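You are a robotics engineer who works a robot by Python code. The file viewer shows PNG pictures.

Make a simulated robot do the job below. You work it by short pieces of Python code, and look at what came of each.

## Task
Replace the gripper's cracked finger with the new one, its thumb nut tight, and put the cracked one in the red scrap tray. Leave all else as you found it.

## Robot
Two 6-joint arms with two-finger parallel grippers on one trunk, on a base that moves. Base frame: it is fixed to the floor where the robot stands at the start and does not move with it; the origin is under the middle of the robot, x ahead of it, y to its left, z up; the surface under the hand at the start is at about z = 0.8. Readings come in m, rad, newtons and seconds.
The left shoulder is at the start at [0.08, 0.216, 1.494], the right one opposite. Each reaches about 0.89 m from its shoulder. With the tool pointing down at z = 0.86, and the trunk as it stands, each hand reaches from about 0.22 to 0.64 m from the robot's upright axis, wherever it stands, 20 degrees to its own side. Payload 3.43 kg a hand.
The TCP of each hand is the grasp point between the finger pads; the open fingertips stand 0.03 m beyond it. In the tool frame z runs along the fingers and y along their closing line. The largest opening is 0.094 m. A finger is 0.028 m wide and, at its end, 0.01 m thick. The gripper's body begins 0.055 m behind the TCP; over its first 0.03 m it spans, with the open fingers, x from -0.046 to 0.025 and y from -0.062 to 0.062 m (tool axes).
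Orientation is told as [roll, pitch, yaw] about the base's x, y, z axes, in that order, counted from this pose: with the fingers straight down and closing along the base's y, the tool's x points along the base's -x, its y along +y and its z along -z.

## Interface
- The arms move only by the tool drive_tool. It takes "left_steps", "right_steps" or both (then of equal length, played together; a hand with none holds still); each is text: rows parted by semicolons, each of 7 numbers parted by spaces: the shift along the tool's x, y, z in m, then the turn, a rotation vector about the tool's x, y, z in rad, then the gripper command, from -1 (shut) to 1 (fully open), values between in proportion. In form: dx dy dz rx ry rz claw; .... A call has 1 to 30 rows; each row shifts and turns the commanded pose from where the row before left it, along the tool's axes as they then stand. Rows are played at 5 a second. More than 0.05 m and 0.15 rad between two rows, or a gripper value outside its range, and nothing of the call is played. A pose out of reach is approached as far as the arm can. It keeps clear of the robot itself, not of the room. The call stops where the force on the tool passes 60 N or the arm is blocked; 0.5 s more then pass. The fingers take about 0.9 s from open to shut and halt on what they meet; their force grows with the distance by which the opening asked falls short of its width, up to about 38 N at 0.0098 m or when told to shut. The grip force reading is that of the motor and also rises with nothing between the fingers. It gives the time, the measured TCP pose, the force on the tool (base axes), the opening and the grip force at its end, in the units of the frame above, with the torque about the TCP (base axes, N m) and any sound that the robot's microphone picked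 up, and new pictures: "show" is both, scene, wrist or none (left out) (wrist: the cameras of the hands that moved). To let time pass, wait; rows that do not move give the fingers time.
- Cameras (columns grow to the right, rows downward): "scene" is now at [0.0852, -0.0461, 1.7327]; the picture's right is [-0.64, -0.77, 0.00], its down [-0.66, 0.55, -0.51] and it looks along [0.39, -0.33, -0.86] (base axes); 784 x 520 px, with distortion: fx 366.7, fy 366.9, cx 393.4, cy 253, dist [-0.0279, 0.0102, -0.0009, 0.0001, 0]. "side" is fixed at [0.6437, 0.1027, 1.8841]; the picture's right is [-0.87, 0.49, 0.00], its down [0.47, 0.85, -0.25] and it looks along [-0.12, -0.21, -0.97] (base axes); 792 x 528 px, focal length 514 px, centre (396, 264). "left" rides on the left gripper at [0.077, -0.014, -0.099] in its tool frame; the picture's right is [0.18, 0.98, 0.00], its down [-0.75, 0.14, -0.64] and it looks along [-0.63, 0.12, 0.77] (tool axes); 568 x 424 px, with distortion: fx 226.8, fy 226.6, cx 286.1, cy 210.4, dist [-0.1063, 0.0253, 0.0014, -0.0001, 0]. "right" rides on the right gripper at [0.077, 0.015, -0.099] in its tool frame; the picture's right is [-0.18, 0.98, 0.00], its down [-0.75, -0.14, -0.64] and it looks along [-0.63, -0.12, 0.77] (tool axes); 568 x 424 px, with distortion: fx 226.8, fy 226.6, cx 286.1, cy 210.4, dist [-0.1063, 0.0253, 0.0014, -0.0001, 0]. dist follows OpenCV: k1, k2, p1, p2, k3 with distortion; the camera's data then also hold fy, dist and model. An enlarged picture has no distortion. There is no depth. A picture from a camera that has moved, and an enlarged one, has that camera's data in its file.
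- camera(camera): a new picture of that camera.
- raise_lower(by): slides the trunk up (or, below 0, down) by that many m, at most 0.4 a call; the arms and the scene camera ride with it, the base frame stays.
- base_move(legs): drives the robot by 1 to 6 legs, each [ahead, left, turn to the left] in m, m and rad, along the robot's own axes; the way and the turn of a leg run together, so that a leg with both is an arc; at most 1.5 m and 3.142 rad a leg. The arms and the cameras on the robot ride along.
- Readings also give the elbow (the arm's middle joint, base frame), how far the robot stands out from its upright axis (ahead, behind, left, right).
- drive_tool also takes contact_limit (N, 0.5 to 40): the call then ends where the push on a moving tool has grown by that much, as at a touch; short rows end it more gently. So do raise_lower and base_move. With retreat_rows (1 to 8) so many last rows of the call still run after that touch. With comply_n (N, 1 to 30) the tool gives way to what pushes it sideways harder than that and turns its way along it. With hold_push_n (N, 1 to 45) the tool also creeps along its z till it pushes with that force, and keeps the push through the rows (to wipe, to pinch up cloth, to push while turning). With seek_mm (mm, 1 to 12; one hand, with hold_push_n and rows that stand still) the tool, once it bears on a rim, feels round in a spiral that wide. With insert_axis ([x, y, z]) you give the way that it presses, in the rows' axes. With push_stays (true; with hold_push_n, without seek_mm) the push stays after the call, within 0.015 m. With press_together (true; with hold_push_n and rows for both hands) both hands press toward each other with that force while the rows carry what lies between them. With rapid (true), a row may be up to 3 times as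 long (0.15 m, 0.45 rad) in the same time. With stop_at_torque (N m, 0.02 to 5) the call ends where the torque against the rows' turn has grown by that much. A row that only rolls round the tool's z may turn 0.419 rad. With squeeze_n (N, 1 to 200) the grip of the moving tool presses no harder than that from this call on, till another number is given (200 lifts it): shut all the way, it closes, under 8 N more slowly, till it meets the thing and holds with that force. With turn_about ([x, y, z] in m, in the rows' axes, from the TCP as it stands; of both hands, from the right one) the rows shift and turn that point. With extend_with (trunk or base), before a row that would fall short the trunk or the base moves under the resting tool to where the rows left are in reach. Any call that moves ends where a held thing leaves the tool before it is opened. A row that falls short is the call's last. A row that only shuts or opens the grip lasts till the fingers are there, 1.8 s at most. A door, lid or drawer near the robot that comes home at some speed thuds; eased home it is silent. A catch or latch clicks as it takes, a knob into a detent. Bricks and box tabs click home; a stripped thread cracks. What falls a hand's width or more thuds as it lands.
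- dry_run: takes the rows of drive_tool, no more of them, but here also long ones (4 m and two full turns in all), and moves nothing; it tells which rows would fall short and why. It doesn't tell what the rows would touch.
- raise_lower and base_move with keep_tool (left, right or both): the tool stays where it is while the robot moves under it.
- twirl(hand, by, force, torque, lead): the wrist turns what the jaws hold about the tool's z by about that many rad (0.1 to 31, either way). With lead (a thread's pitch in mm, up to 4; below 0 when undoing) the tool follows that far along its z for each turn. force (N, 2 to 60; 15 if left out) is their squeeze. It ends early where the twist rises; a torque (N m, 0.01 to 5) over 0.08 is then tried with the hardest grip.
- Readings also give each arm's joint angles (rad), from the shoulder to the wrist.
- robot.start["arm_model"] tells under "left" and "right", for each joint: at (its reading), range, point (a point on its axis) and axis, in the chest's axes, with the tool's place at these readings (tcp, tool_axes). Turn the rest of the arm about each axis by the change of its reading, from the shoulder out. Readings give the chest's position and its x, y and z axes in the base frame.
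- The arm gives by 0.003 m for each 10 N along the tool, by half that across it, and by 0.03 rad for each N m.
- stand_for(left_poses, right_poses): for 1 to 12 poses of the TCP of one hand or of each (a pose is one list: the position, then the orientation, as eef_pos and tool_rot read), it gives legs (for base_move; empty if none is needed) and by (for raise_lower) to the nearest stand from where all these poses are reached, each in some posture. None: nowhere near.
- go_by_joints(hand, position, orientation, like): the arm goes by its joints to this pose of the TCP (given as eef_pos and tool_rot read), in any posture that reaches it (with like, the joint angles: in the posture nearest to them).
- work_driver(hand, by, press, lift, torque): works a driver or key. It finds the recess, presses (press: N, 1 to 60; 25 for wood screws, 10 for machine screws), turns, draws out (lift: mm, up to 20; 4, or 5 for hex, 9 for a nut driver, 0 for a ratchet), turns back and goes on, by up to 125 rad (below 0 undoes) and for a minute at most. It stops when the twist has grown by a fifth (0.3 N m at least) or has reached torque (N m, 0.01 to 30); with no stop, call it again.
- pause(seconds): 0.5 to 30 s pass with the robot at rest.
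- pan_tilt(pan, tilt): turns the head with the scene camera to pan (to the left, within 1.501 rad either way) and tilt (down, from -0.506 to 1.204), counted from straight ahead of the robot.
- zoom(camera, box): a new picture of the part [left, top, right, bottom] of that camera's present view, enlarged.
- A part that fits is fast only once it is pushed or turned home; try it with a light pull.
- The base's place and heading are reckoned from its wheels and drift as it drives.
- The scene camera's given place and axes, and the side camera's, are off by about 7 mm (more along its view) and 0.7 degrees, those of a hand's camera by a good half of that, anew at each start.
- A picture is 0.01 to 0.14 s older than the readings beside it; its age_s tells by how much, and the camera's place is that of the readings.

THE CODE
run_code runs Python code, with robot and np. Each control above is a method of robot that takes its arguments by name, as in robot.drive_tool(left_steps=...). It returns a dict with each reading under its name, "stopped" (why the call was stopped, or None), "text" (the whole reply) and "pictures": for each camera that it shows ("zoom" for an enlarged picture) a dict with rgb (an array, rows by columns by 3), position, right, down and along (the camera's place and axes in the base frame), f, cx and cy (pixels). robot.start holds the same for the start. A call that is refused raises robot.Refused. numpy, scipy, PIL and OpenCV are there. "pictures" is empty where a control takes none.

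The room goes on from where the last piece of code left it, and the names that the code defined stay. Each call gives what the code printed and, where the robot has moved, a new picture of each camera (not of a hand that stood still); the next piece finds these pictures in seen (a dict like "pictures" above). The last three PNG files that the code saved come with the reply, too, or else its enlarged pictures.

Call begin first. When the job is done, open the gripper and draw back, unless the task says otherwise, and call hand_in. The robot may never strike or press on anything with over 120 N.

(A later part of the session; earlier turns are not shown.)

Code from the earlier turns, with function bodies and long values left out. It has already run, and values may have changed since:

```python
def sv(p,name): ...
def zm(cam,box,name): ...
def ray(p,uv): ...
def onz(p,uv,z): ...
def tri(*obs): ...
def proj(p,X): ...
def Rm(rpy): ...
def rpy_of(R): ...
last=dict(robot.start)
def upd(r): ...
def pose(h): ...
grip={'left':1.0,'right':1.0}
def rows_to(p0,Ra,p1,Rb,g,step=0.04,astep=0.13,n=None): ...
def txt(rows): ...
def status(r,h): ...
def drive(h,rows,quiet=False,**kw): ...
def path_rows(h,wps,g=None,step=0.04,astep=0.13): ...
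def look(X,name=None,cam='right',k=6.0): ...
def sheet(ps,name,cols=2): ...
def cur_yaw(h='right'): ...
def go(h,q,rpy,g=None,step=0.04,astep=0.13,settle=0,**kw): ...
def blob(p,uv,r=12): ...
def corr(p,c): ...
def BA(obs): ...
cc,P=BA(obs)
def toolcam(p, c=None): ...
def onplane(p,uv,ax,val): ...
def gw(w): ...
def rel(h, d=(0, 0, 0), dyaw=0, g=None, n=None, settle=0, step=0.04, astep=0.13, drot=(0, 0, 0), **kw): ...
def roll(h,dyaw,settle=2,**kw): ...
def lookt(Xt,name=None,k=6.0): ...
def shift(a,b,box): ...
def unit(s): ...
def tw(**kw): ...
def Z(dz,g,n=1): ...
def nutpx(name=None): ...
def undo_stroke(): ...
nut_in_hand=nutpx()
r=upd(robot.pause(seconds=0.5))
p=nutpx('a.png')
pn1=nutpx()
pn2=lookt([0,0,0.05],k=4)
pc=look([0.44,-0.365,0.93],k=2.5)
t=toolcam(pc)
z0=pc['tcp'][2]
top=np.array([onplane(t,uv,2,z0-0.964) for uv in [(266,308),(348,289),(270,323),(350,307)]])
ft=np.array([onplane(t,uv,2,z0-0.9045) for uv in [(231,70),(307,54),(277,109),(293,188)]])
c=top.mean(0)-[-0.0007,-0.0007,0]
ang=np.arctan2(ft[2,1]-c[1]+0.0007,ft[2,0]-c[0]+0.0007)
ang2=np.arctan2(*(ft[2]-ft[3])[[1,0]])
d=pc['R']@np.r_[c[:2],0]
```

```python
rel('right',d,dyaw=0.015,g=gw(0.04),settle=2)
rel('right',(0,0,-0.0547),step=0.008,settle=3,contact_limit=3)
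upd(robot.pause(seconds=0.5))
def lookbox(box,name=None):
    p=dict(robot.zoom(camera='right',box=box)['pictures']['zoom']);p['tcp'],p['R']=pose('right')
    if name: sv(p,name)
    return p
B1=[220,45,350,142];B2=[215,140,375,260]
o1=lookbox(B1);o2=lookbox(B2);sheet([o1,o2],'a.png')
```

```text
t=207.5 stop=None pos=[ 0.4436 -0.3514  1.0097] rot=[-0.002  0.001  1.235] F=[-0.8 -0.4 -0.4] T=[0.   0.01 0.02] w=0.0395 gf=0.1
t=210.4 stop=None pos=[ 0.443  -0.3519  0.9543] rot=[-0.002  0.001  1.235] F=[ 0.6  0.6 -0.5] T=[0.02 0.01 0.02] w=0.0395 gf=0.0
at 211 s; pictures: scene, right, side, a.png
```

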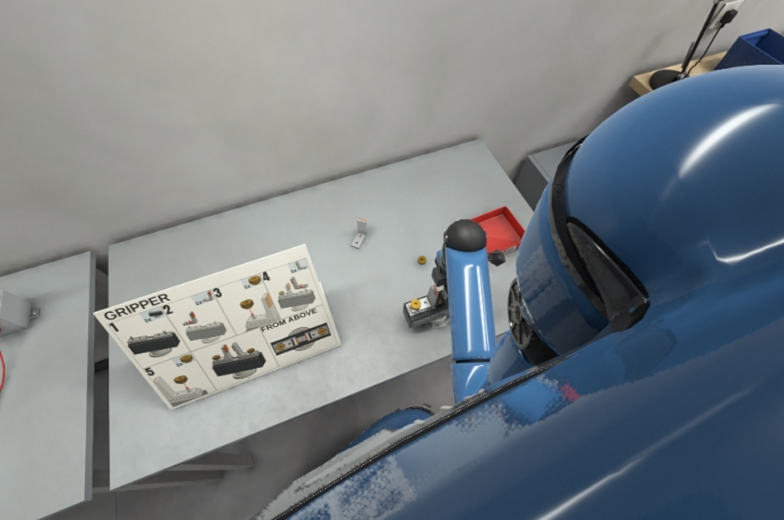

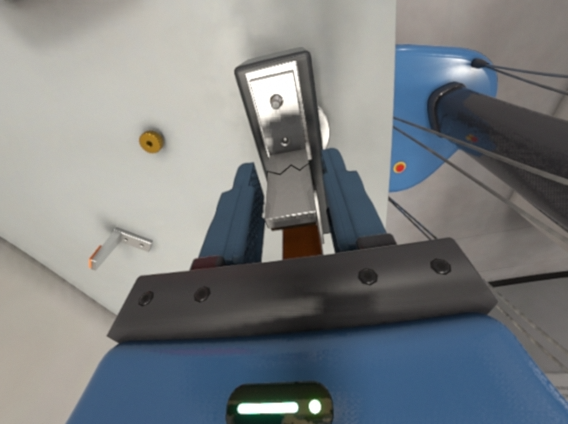

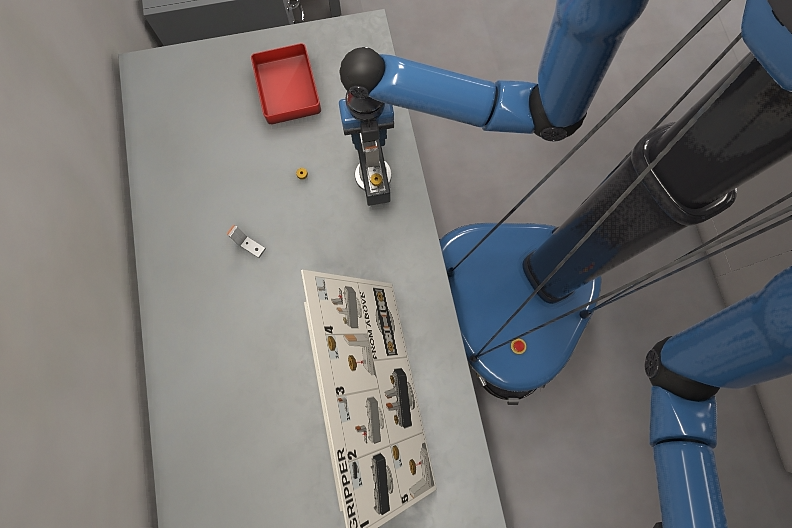

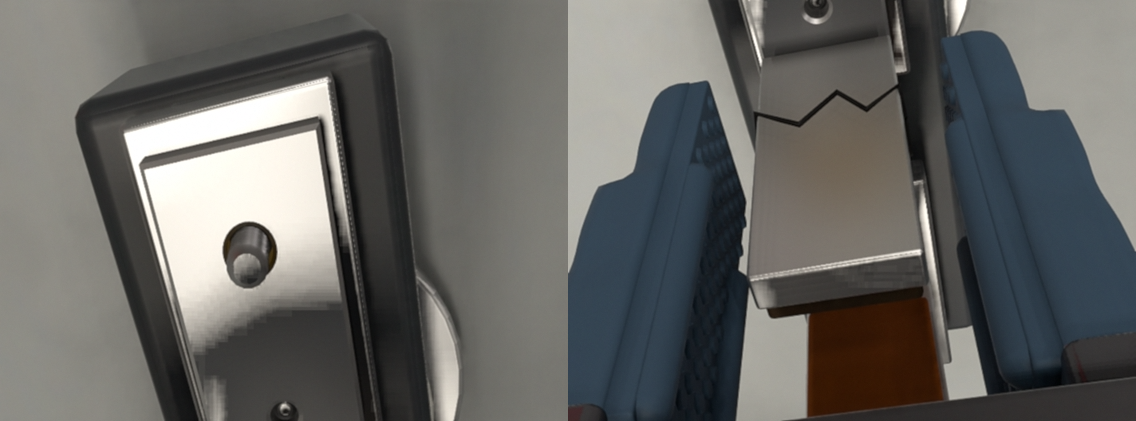

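```python
t=toolcam(o2);print([onplane(t,uv,2,0.9548-0.964) for uv in [(181,278),(353,252),(189,308),(354,285)]])
rel('right',g=-1,settle=5,squeeze_n=25)
r=upd(robot.pause(seconds=0.6));status(r,'right');print(r['right_mean force'])
B1=[215,55,355,160]
seat_pose=pose('right')
ref1=lookbox(B1);ref2=lookbox(B2)
r=rel('right',(0,0,0.004),step=0.001,settle=3,contact_limit=4)
if not r['stopped']: r=rel('right',(0,0,0.004),step=0.001,settle=3,contact_limit=4)
ref3=lookbox(B1)
if not r['stopped']: r=rel('right',(0,0,0.016),step=0.002,settle=3,contact_limit=4)
ref4=lookbox(B1)
sheet([ref1,ref2,ref3,ref4],'a.png')
```

```text
[array([ 0.002 , -0.0137, -0.0092]), array([ 0.0018,  0.0112, -0.0092]), array([-0.004 , -0.0141, -0.0092]), array([-0.0044,  0.0106, -0.0092])]
t=213.2 stop=None pos=[ 0.4429 -0.3523  0.9539] rot=[-0.002  0.001  1.235] F=[-0.3  1.   0.5] T=[-0.01  0.01 -0.02] w=0.0253 gf=22.5
t=213.8 stop=None pos=[ 0.4429 -0.3523  0.9539] rot=[-0.002  0.001  1.235] F=[-0.1 -0.2  0.5] T=[-0.01  0.02 -0.02] w=0.0253 gf=22.3
[-0.26, -0.21, 0.62]
t=215.3 stop=None pos=[ 0.4425 -0.3529  0.9585] rot=[-0.002  0.001  1.235] F=[ 0.7 -0.6 -0.4] T=[ 0.03  0.04 -0.01] w=0.0253 gf=22.2
t=216.9 stop=None pos=[ 0.4435 -0.3532  0.9625] rot=[-0.002  0.001  1.235] F=[ 0.6 -0.5 -0.7] T=[ 0.    0.02 -0.02] w=0.0253 gf=22.5
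t=219.6 stop=None pos=[ 0.4418 -0.3516  0.9769] rot=[-0.002  0.001  1.235] F=[-0.6  0.1 -0.8] T=[-0.01 -0.02  0.01] w=0.0253 gf=21.4
at 220 s; pictures: scene, right, side, a.png
```

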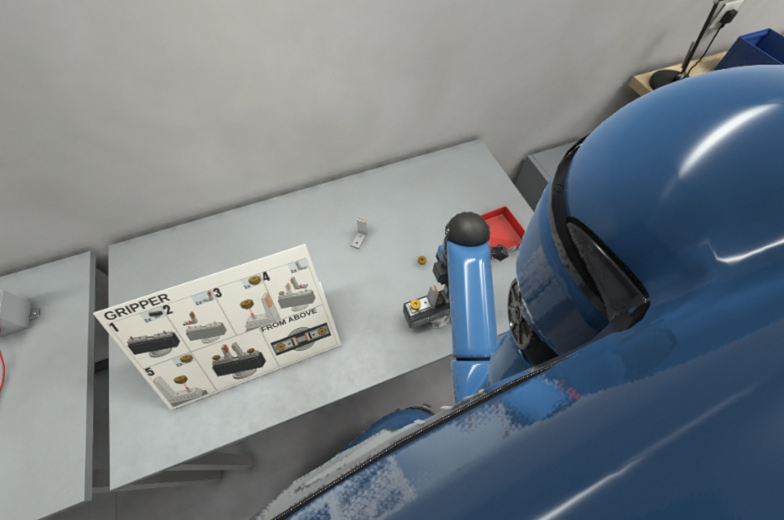

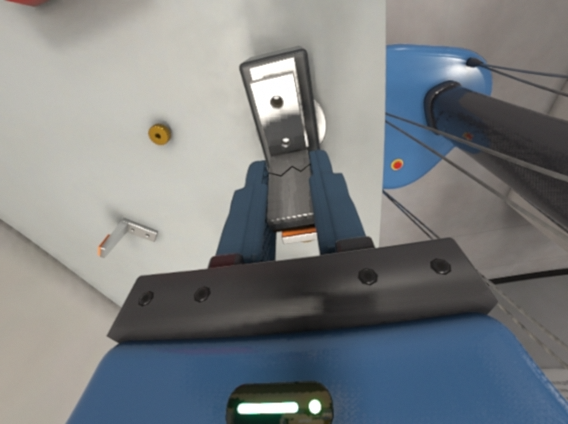

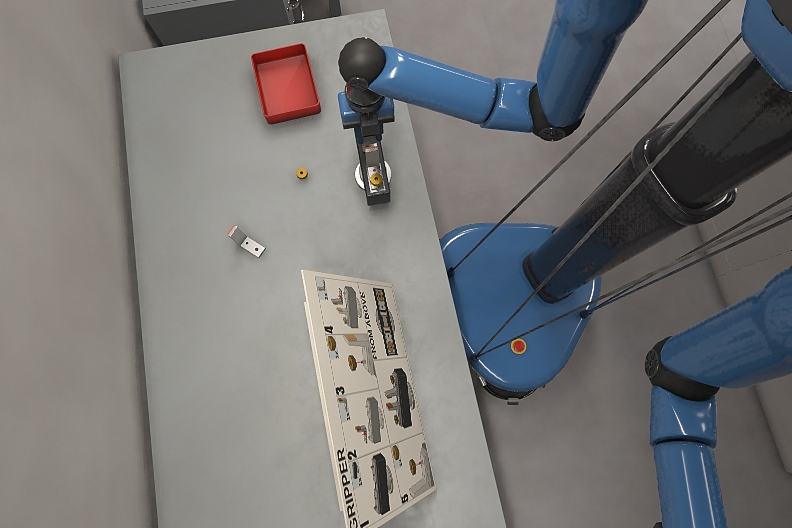

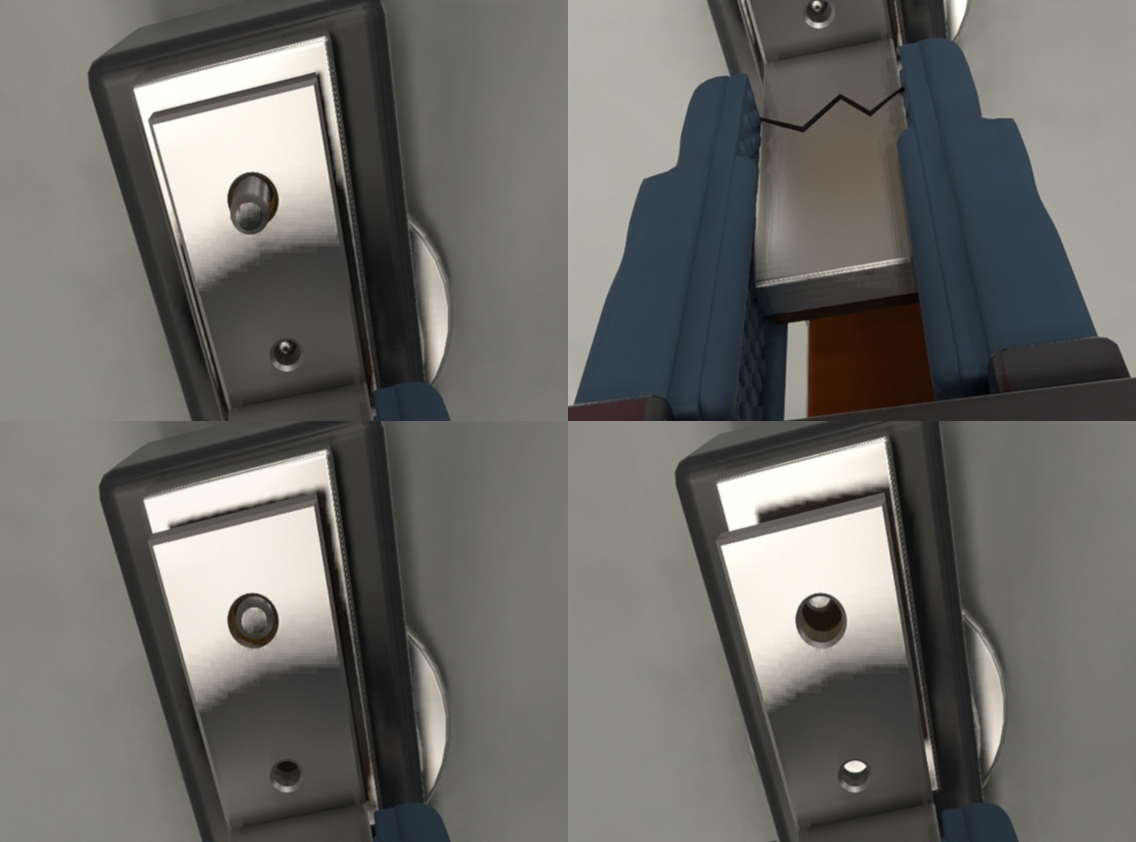

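```python
rel('right',(0,0,0.035),step=0.012,settle=2)
ref5=lookbox(B1)
go('right',[0.535,-0.59,1.0],[0,0,1.28],step=0.025,settle=3)
upd(robot.pause(seconds=0.5))
pt=dict(robot.camera(camera='right')['pictures']['right']);pt['tcp'],pt['R']=pose('right')
sv(pt,'a.png')
s6=zm('side',[335,105,415,210],'b.png');unit(s6)
```

```text
t=220.9 stop=None pos=[ 0.4428 -0.352   1.0128] rot=[-0.002  0.001  1.235] F=[ 0.4  0.3 -0.6] T=[-0.01  0.01  0.  ] w=0.0253 gf=21.6
t=223.9 stop=None pos=[ 0.5358 -0.59    0.9998] rot=[0.003 0.001 1.281] F=[ 0.2  0.4 -1.4] T=[-0.04 -0.01 -0.02] w=0.0253 gf=21.9
unit shift px [ 1.1227 -0.2562] [ 0.6152 -0.1629] edge [ 1.3739 -0.4923]
at 224 s; pictures: scene, right, side, a.png, b.png
```

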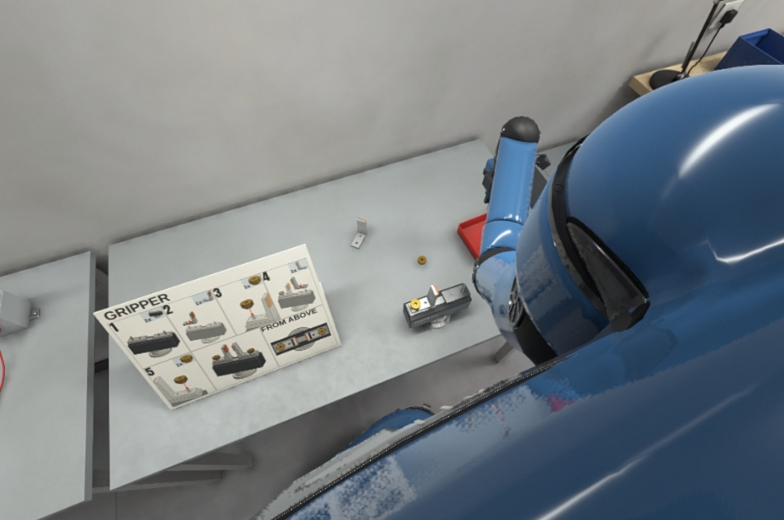

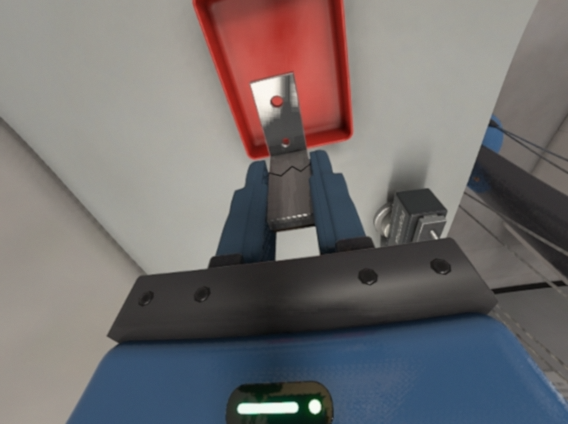

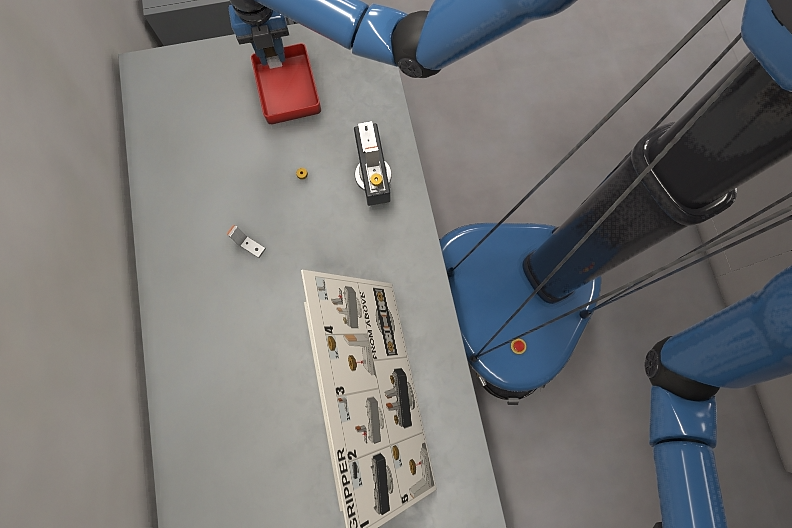

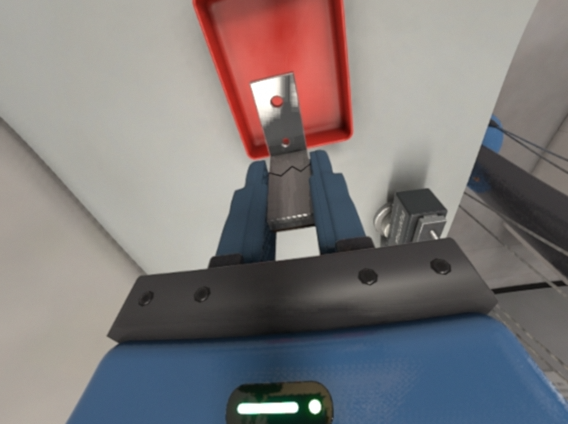

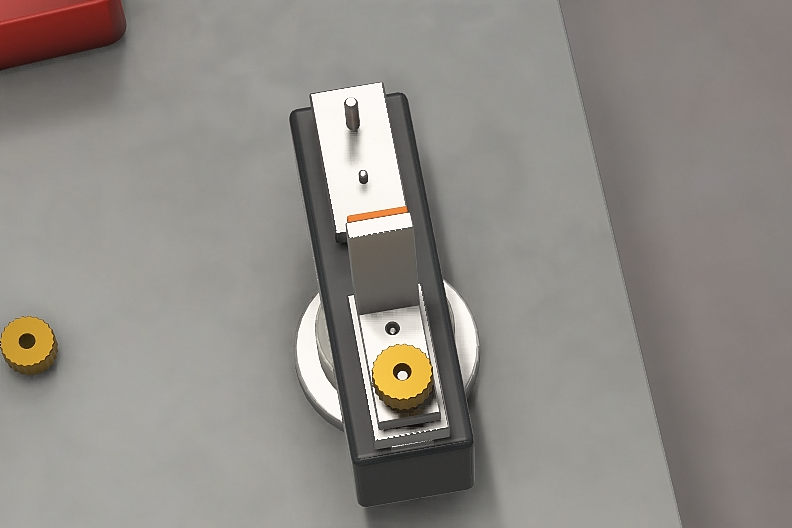

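```python
p=corr(pt,cc)
print([onz(p,uv,0.835) for uv in [(250,157),(352,135),(194,2),(342,0)]])
go('right',[0.53,-0.59,0.885],[0,0,1.30],step=0.025,settle=2)
r=rel('right',(0,0,-0.04),step=0.002,contact_limit=3)
r=upd(robot.pause(seconds=0.5));status(r,'right');print(r['right_mean force'])
```

```text
[array([ 0.602 , -0.5683,  0.835 ]), array([ 0.4811, -0.5359,  0.835 ]), array([ 0.5622, -0.7204,  0.835 ]), array([ 0.447 , -0.6592,  0.835 ])]
t=226.0 stop=None pos=[ 0.5299 -0.5898  0.8841] rot=[-0.003  0.002  1.299] F=[-0.6  0.5 -0.4] T=[ 0.03  0.   -0.01] w=0.0253 gf=22.7
t=229.6 stop=stopped in row 16 (right hand): the force on the tool changed by as much as was asked; the commanded pose now lies on the row's line, as far along as the tool got pos=[ 0.5312 -0.5909  0.8577] rot=[-0.001  0.002  1.299] F=[ 0.3 -0.3  0.7] T=[ 0.02  0.02 -0.01] w=0.0253 gf=22.2
t=230.1 stop=None pos=[ 0.5311 -0.5909  0.8577] rot=[-0.003  0.     1.299] F=[ 0.  -1.   1.6] T=[ 0.03  0.05 -0.01] w=0.0253 gf=22.5
[-0.13, -0.48, 0.61]
at 230 s; pictures: scene, right, side
```

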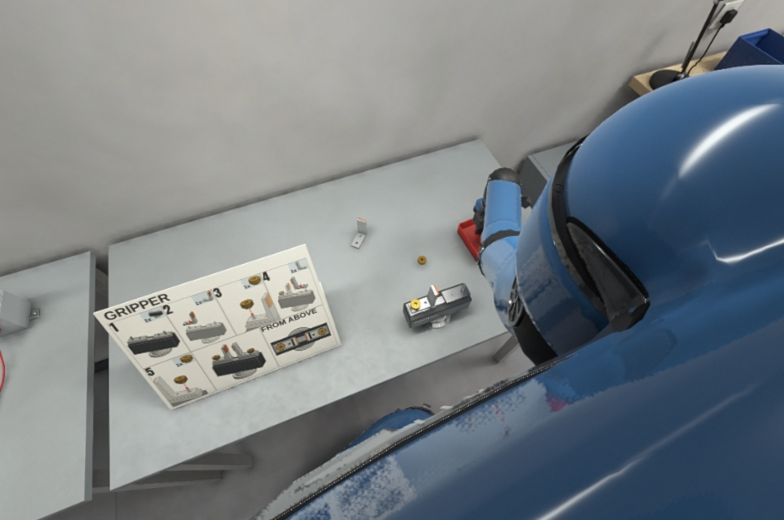

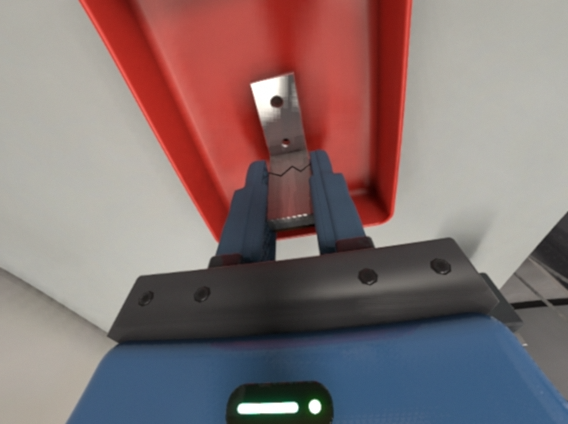

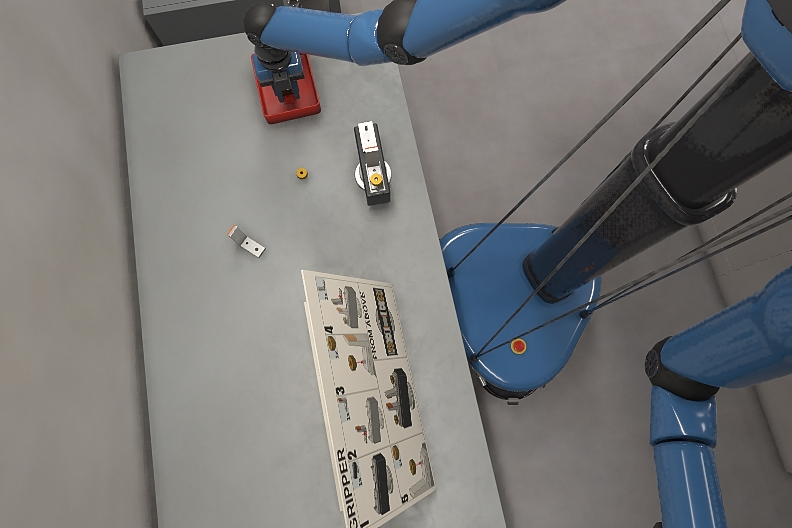

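```python
rel('right',g=gw(0.042),settle=3)
rel('right',(0,0,0.06),step=0.012,settle=1)
rel('right',(0,0,0.07),step=0.035,settle=1)
pt=look([0.52,-0.61,0.82],'b.png',k=1.6)
go('right',[0.66,-0.44,1.0],[0,0,0.1],step=0.03)
go('right',[0.775,-0.335,0.97],[0,0,-1.074],step=0.03,settle=2)
r=upd(robot.raise_lower(by=-0.13,keep_tool='right'));status(r,'right');print(r['right_joint angles'],r['left_eef_pos'])
go('right',[0.778,-0.335,0.925],[0,0,-1.074],step=0.015,settle=3)
upd(robot.pause(seconds=1.0))
nf1=look([0.772,-0.32,0.83],'a.png',k=2.8)
```

```text
t=231.5 stop=None pos=[ 0.5313 -0.5909  0.8573] rot=[-0.002  0.001  1.308] F=[-0.4  0.1 -0.3] T=[-0.02  0.01  0.01] w=0.0415 gf=0.2
t=232.9 stop=None pos=[ 0.5294 -0.59    0.9204] rot=[-0.002  0.001  1.308] F=[ 0.4 -0.3 -0.3] T=[-0.03  0.03  0.03] w=0.0415 gf=0.0
t=233.9 stop=None pos=[ 0.5307 -0.5913  0.9876] rot=[-0.002  0.     1.308] F=[ 0.2 -0.3 -0.1] T=[-0.01 -0.03 -0.03] w=0.0415 gf=0.1
t=236.3 stop=None pos=[ 0.6594 -0.4385  1.0004] rot=[-0.004 -0.002  0.089] F=[ 0.3 -0.3 -0.1] T=[ 0.02  0.   -0.05] w=0.0415 gf=0.1
t=238.8 stop=None pos=[ 0.7743 -0.3353  0.9711] rot=[-0.003  0.006 -1.062] F=[1.  0.1 0.4] T=[ 0.03  0.03 -0.02] w=0.0415 gf=0.0
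t=241.5 stop=None pos=[ 0.7748 -0.3349  0.9711] rot=[ 0.001  0.001 -1.069] F=[-0.2  0.  -0.1] T=[0.01 0.02 0.  ] w=0.0415 gf=0.1
[0.267, 0.674, 0.0, 1.243, 0.002, -1.916, 0.803] [0.4509, 0.5272, 0.8707]
t=242.9 stop=None pos=[ 0.7775 -0.3351  0.9245] rot=[ 0.001  0.001 -1.069] F=[-0.5  0.  -0.4] T=[-0.01 -0.01 -0.01] w=0.0415 gf=0.0
at 244 s; pictures: scene, right, left, side, b.png, a.png
```

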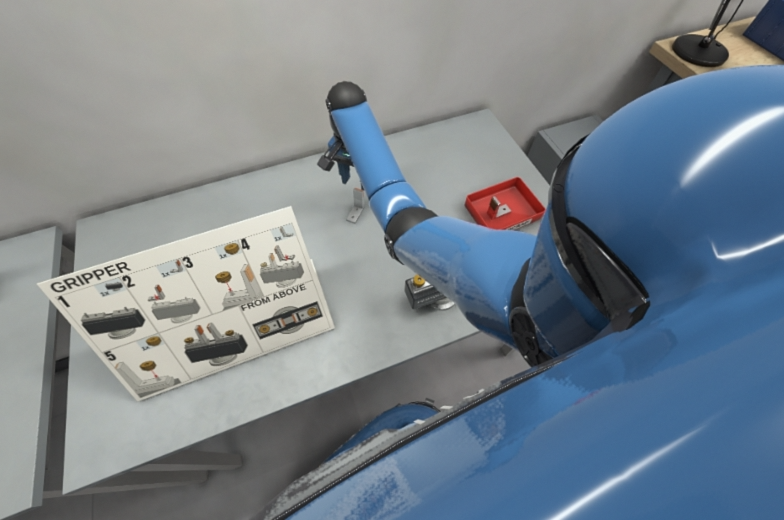

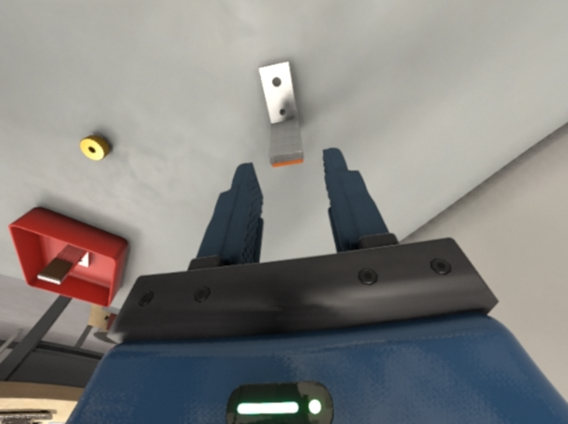

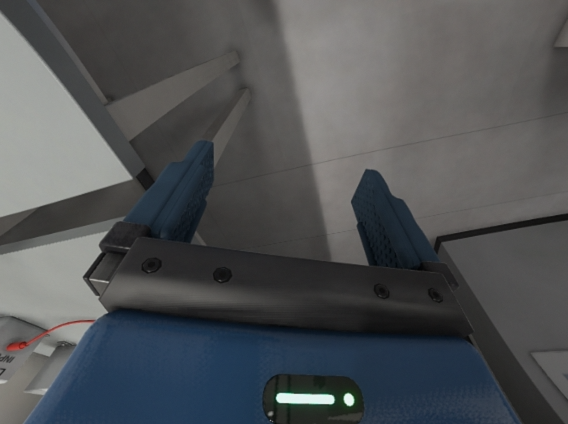

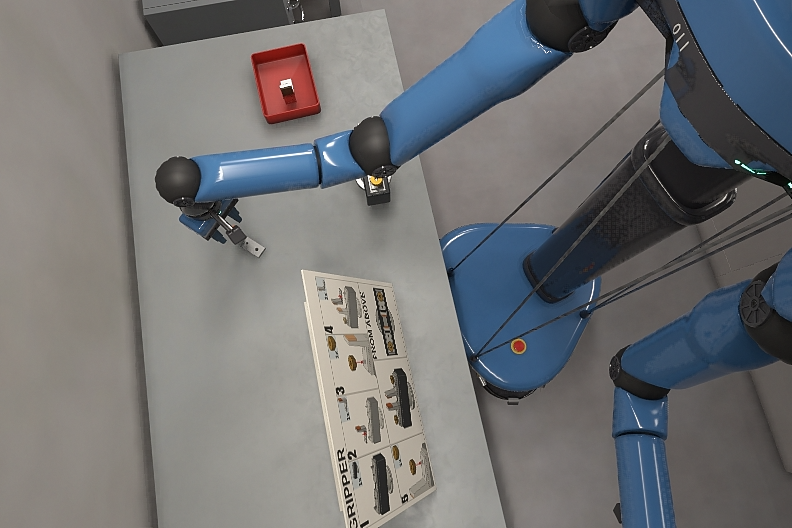

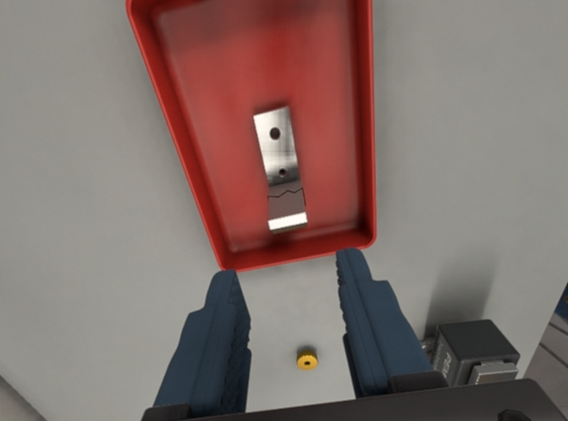

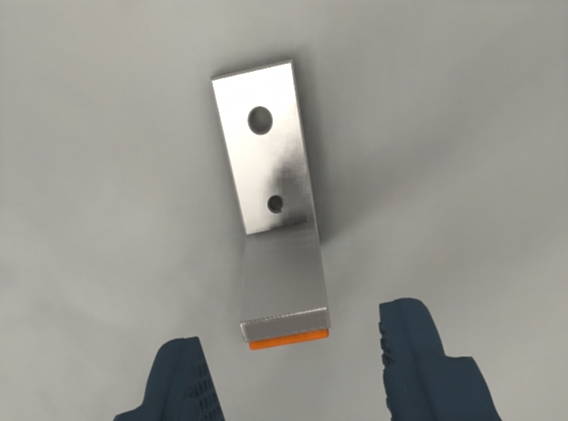

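```python
ZF=0.0495
tr=toolcam(ref4)
old=np.array([onplane(tr,uv,2,ZF) for uv in [(253,200),(286.5,355),(153,125),(315,84)]]);print('old',old)
tr=toolcam(ref2);oldtop=np.array([onplane(tr,uv,2,-0.0095) for uv in [(187,284),(343,261)]]);print(oldtop)
t=toolcam(nf1);dz=0.9245-0.855
new=np.array([onplane(t,uv,2,ZF+dz) for uv in [(260,120),(275,204),(212,80),(291,63)]]);print('new',new)
print(np.array([onplane(t,uv,2,-0.0095+dz) for uv in [(241,323),(326,308)]]))
def fit2(A,B):
    # rigid 2D: B ~ Rot(th) A + t
    a=A[:,:2]-A[:,:2].mean(0);b=B[:,:2]-B[:,:2].mean(0)
    th=np.arctan2((a[:,0]*b[:,1]-a[:,1]*b[:,0]).sum(),(a*b).sum())
    Rr=np.array([[np.cos(th),-np.sin(th)],[np.sin(th),np.cos(th)]])
    return th,B[:,:2].mean(0)-Rr@A[:,:2].mean(0)
th,tt=fit2(old,new);print(th,tt)
drive('right',[[tt[0],tt[1],0,0,0,th,grip['right']]]+Z(0,grip['right'],2))
rel('right',(0,0,-dz),step=0.008,settle=3,contact_limit=3)
upd(robot.pause(seconds=0.8))
n1=lookbox(B1);n2=lookbox(B2);sheet([n1,n2,ref4,ref2],'a.png')
```

```text
old [[ 0.041  -0.0008  0.0495]
 [ 0.0151 -0.0007  0.0495]
 [ 0.0542 -0.0132  0.0495]
 [ 0.0545  0.0116  0.0495]]
[[ 0.001  -0.0131 -0.0095]
 [ 0.0007  0.0096 -0.0095]]
new [[ 0.0423 -0.0028  0.119 ]
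 [ 0.0165 -0.0034  0.119 ]
 [ 0.0558 -0.0148  0.119 ]
 [ 0.0551  0.0098  0.119 ]]
[[ 0.0024 -0.0158  0.06  ]
 [ 0.002   0.0087  0.06  ]]
0.028439337475383786 [ 0.0012 -0.0032]
t=244.6 stop=None pos=[ 0.7729 -0.3362  0.9252] rot=[ 0.     0.004 -1.096] F=[-0.1  0.6 -0.2] T=[ 0.02 -0.01  0.02] w=0.0415 gf=0.0
t=248.2 stop=None pos=[ 0.7759 -0.3342  0.8555] rot=[ 0.001  0.002 -1.098] F=[-0.3 -0.4  0.2] T=[0.   0.03 0.01] w=0.0415 gf=0.1
at 249 s; pictures: scene, right, side, a.png
```

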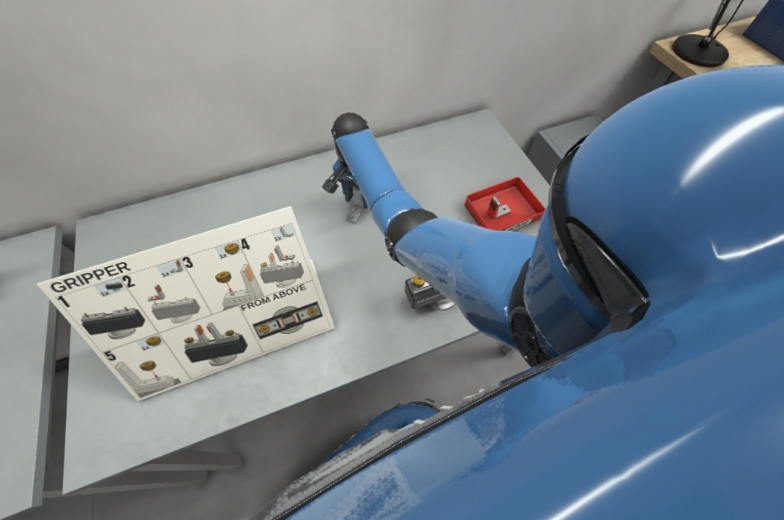

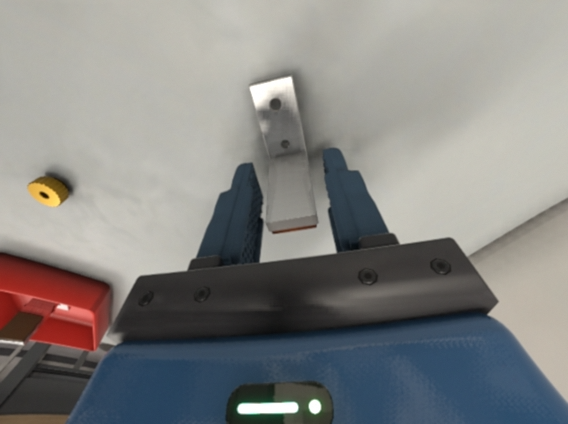

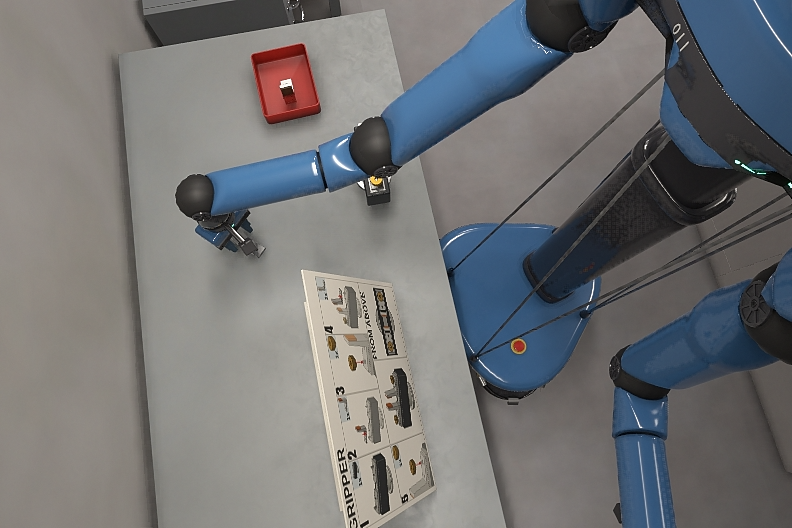

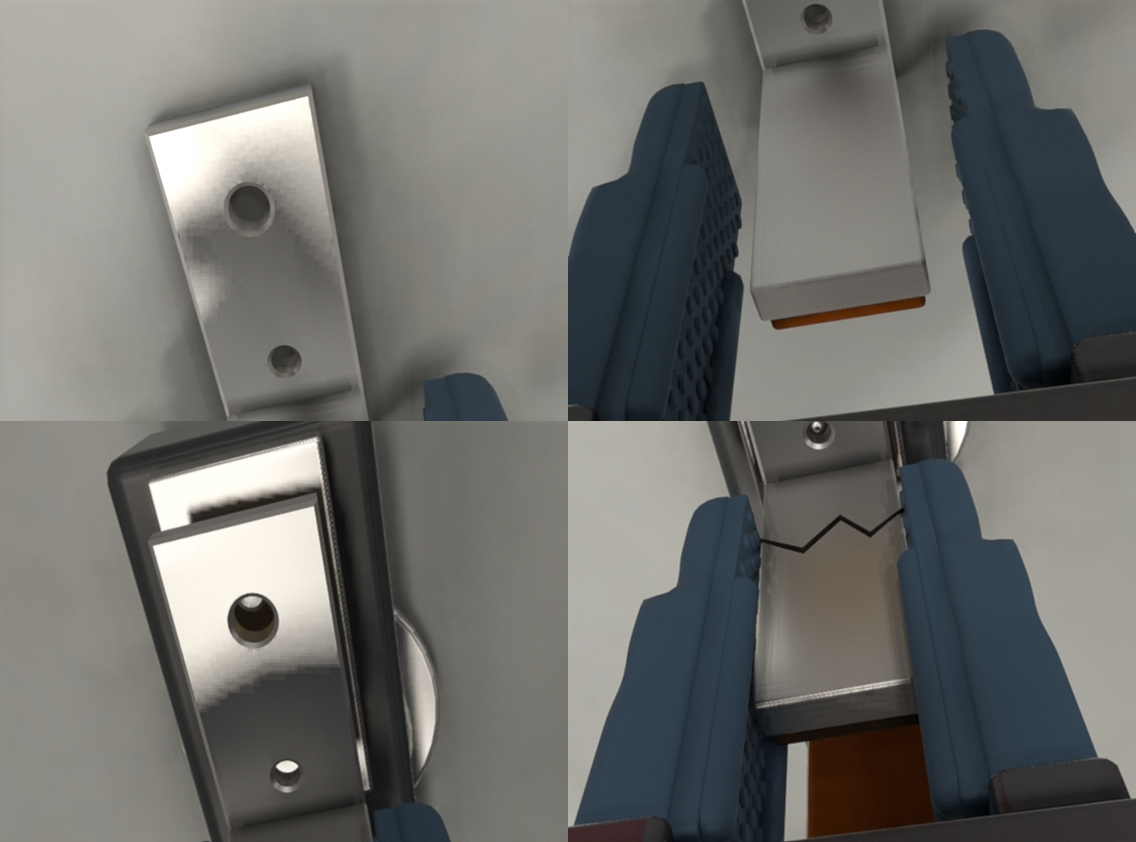

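```python
t=toolcam(n1);new=np.array([onplane(t,uv,2,ZF+0.0003) for uv in [(249,209),(284.5,361),(148,136),(309,96)]]);print(new)
th,tt=fit2(old,new);print(th,tt)
drive('right',[[tt[0],tt[1]*0.5,0,0,0,th,grip['right']]]+Z(0,grip['right'],3))
rel('right',g=-1,settle=5,squeeze_n=25)
rel('right',(0,0,0.03),step=0.008,settle=2)
n3=lookbox(B1);n4=lookbox(B2);sheet([n3,n4,ref4,ref2],'a.png')
rel('right',(-0.01,0,0.0),step=0.02)
r=upd(robot.raise_lower(by=0.13));status(r,'right');print(r['right_joint angles'],r['trunk travel left (down, up)'])
```

```text
[[ 0.0398 -0.0018  0.0498]
 [ 0.014  -0.0013  0.0498]
 [ 0.0529 -0.0144  0.0498]
 [ 0.0531  0.0105  0.0498]]
-0.011021691604269824 [-0.0012 -0.0005]
t=249.8 stop=None pos=[ 0.7756 -0.3365  0.8536] rot=[ 0.001  0.001 -1.088] F=[ 0.1 -0.2  0.6] T=[0.   0.   0.01] w=0.0415 gf=0.0
t=252.0 stop=None pos=[ 0.7758 -0.336   0.8539] rot=[ 0.     0.004 -1.089] F=[-0.4 -0.2  0.2] T=[-0.01 -0.02  0.04] w=0.0253 gf=21.9
t=253.3 stop=None pos=[ 0.7758 -0.3383  0.8856] rot=[ 0.     0.004 -1.089] F=[-0.7  0.4 -0.7] T=[ 0.    0.02 -0.03] w=0.0253 gf=21.6
t=253.9 stop=None pos=[ 0.7643 -0.3362  0.8852] rot=[ 0.     0.001 -1.085] F=[-0.1  1.2  0.1] T=[-0.02 -0.03  0.02] w=0.0253 gf=21.9
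t=256.1 stop=None pos=[ 0.7657 -0.3373  1.0151] rot=[-0.002  0.002 -1.085] F=[ 0.5 -0.5 -0.9] T=[-0.01  0.    0.  ] w=0.0253 gf=22.5
[0.276, 0.607, 0.0, 1.093, 0.002, -1.703, 0.815] [-0.825, 0.015]
at 256 s; pictures: scene, right, left, side, a.png
```

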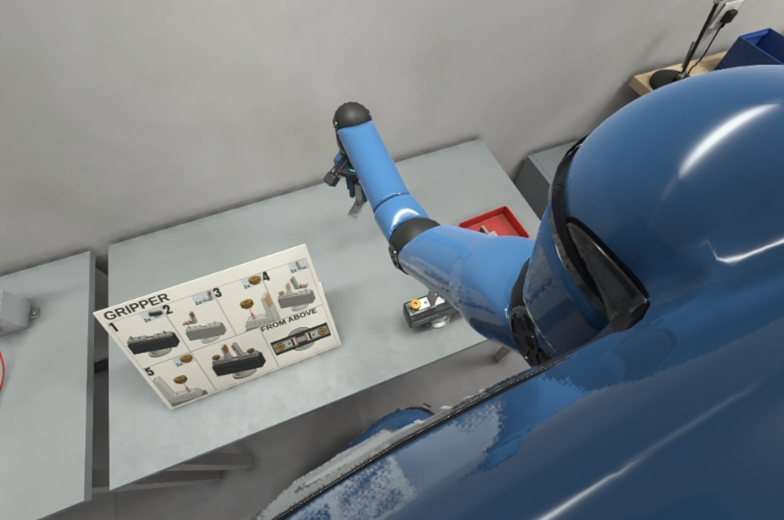

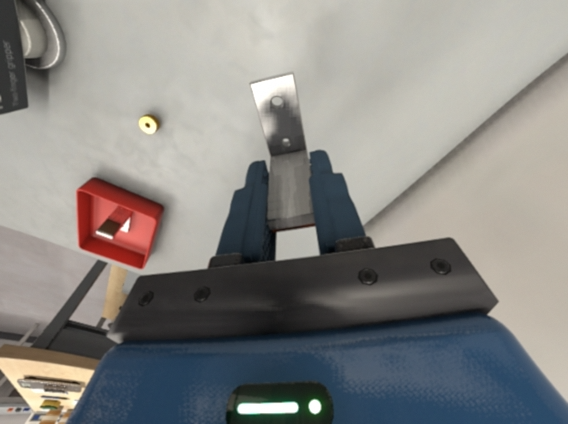

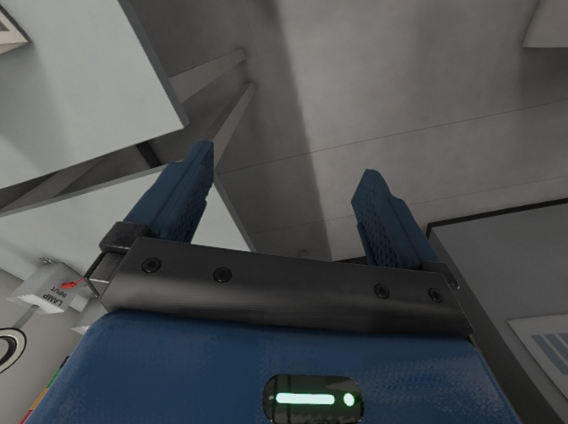

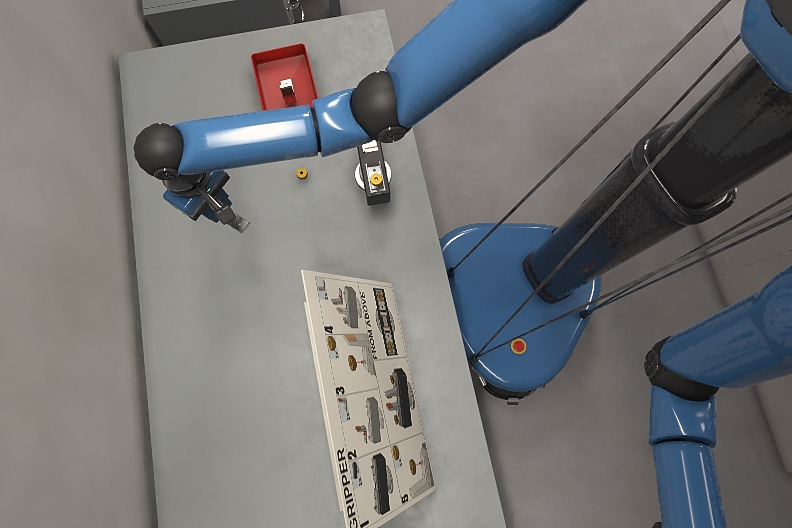

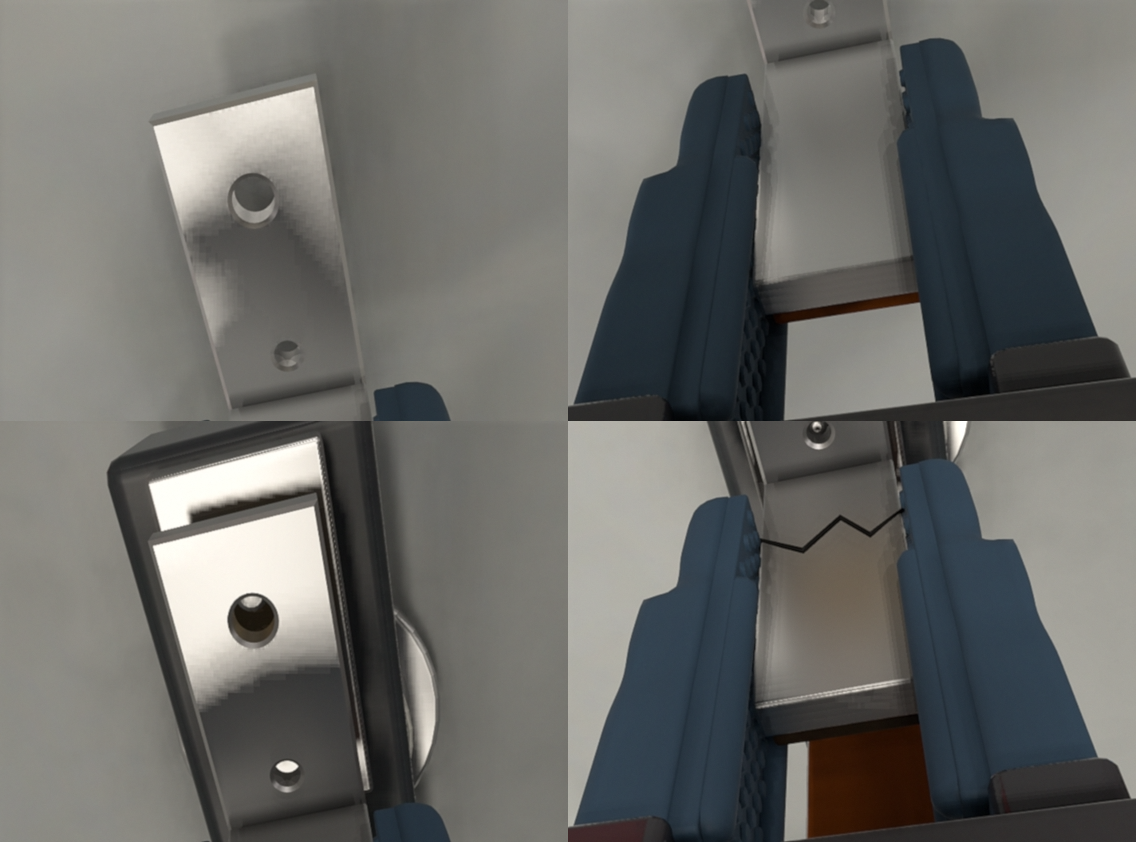

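```python
go('right',[0.60,-0.42,1.013],[0,0,1.235],step=0.025,astep=0.12)
go('right',[0.437,-0.37,1.013],[0,0,1.235],step=0.025)
go('right',[0.4428,-0.352,1.0128],[0,0,1.235],step=0.01,settle=3)
go('right',[0.4426,-0.3522,0.9775],[0,0,1.235],step=0.008,settle=3,contact_limit=3)
upd(robot.pause(seconds=0.8))
m1=lookbox(B1);sheet([m1,ref4],'a.png')
B3=[235,40,325,107];m1b=lookbox(B3,'b.png')
```

```text
t=260.5 stop=None pos=[ 0.5992 -0.4203  1.0137] rot=[-0.003 -0.004  1.229] F=[-0.2  0.  -1.3] T=[ 0.01 -0.02 -0.01] w=0.0253 gf=22.1
t=262.4 stop=None pos=[ 0.4372 -0.3704  1.0134] rot=[-0.001  0.005  1.238] F=[ 0.8  0.3 -1.1] T=[0.   0.01 0.  ] w=0.0253 gf=21.9
t=263.4 stop=None pos=[ 0.4432 -0.3505  1.0117] rot=[ 0.006 -0.006  1.238] F=[ 0.3  0.2 -1.2] T=[-0.02  0.01 -0.01] w=0.0253 gf=22.1
t=265.5 stop=None pos=[ 0.4421 -0.3522  0.9763] rot=[-0.005  0.002  1.231] F=[ 0.  -0.5 -1. ] T=[-0.01  0.   -0.01] w=0.0253 gf=22.3
at 266 s; pictures: scene, right, side, a.png, b.png
```

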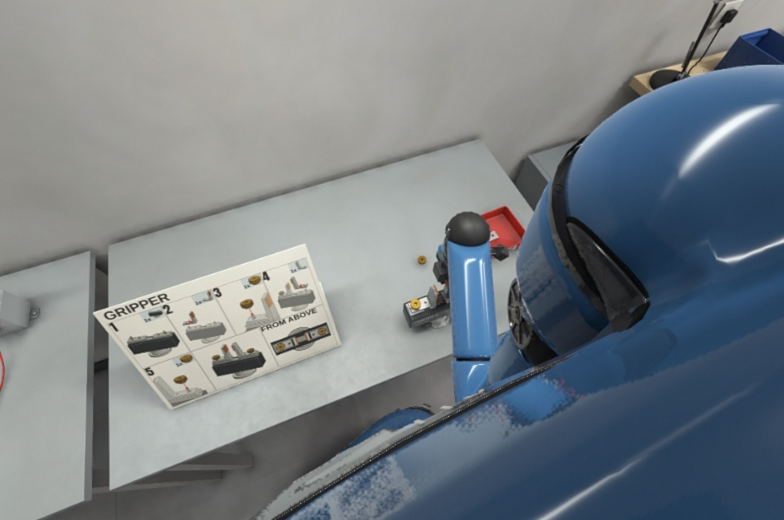

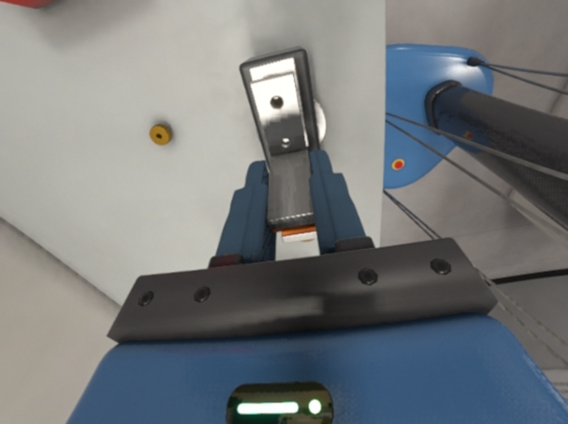

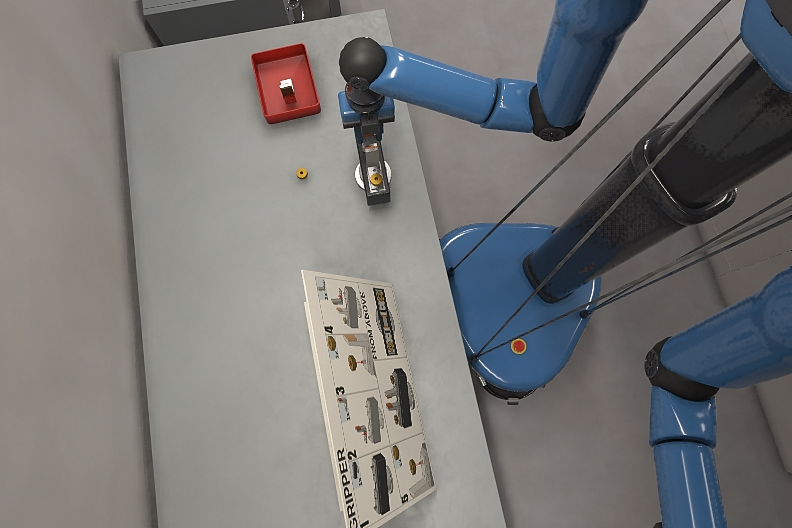

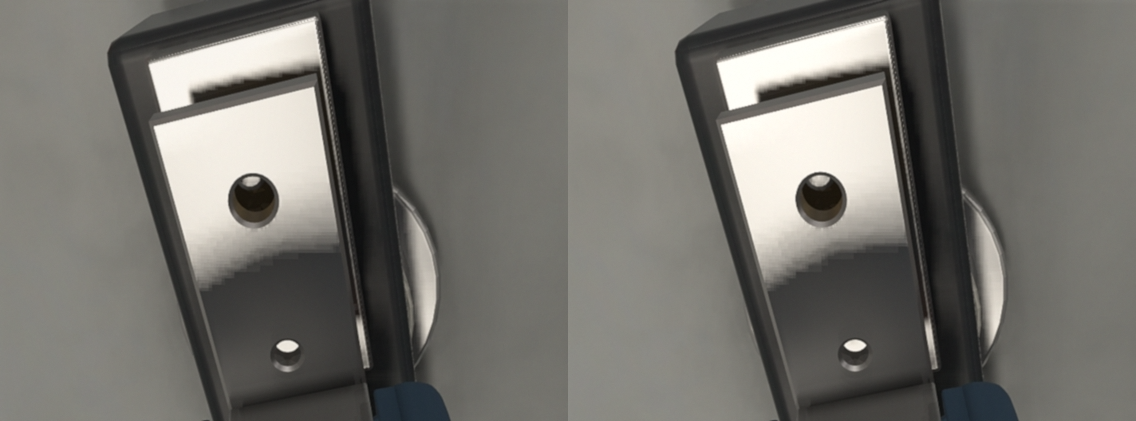

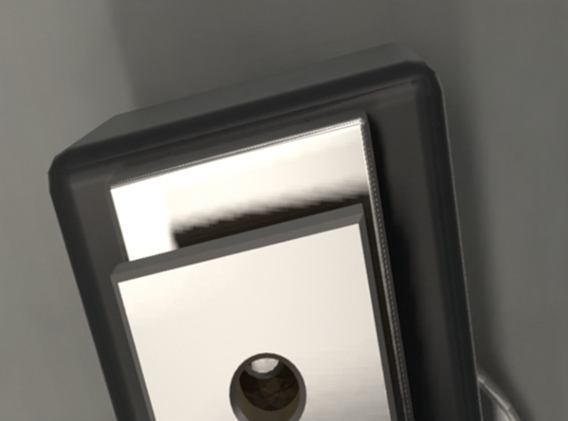

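```python
r=rel('right',(0,0,-0.0145),step=0.001,settle=3,contact_limit=2.5)
m2=lookbox(B1);sheet([m2,ref3],'a.png')
```

```text
t=268.6 stop=stopped in row 9 (right hand): the force on the tool changed by as much as was asked; the commanded pose now lies on the row's line, as far along as the tool got pos=[ 0.4423 -0.3523  0.9716] rot=[-0.003  0.002  1.231] F=[-0.1 -0.7 -1. ] T=[0.01 0.03 0.01] w=0.0253 gf=22.3
at 269 s; pictures: scene, right, side, a.png
```

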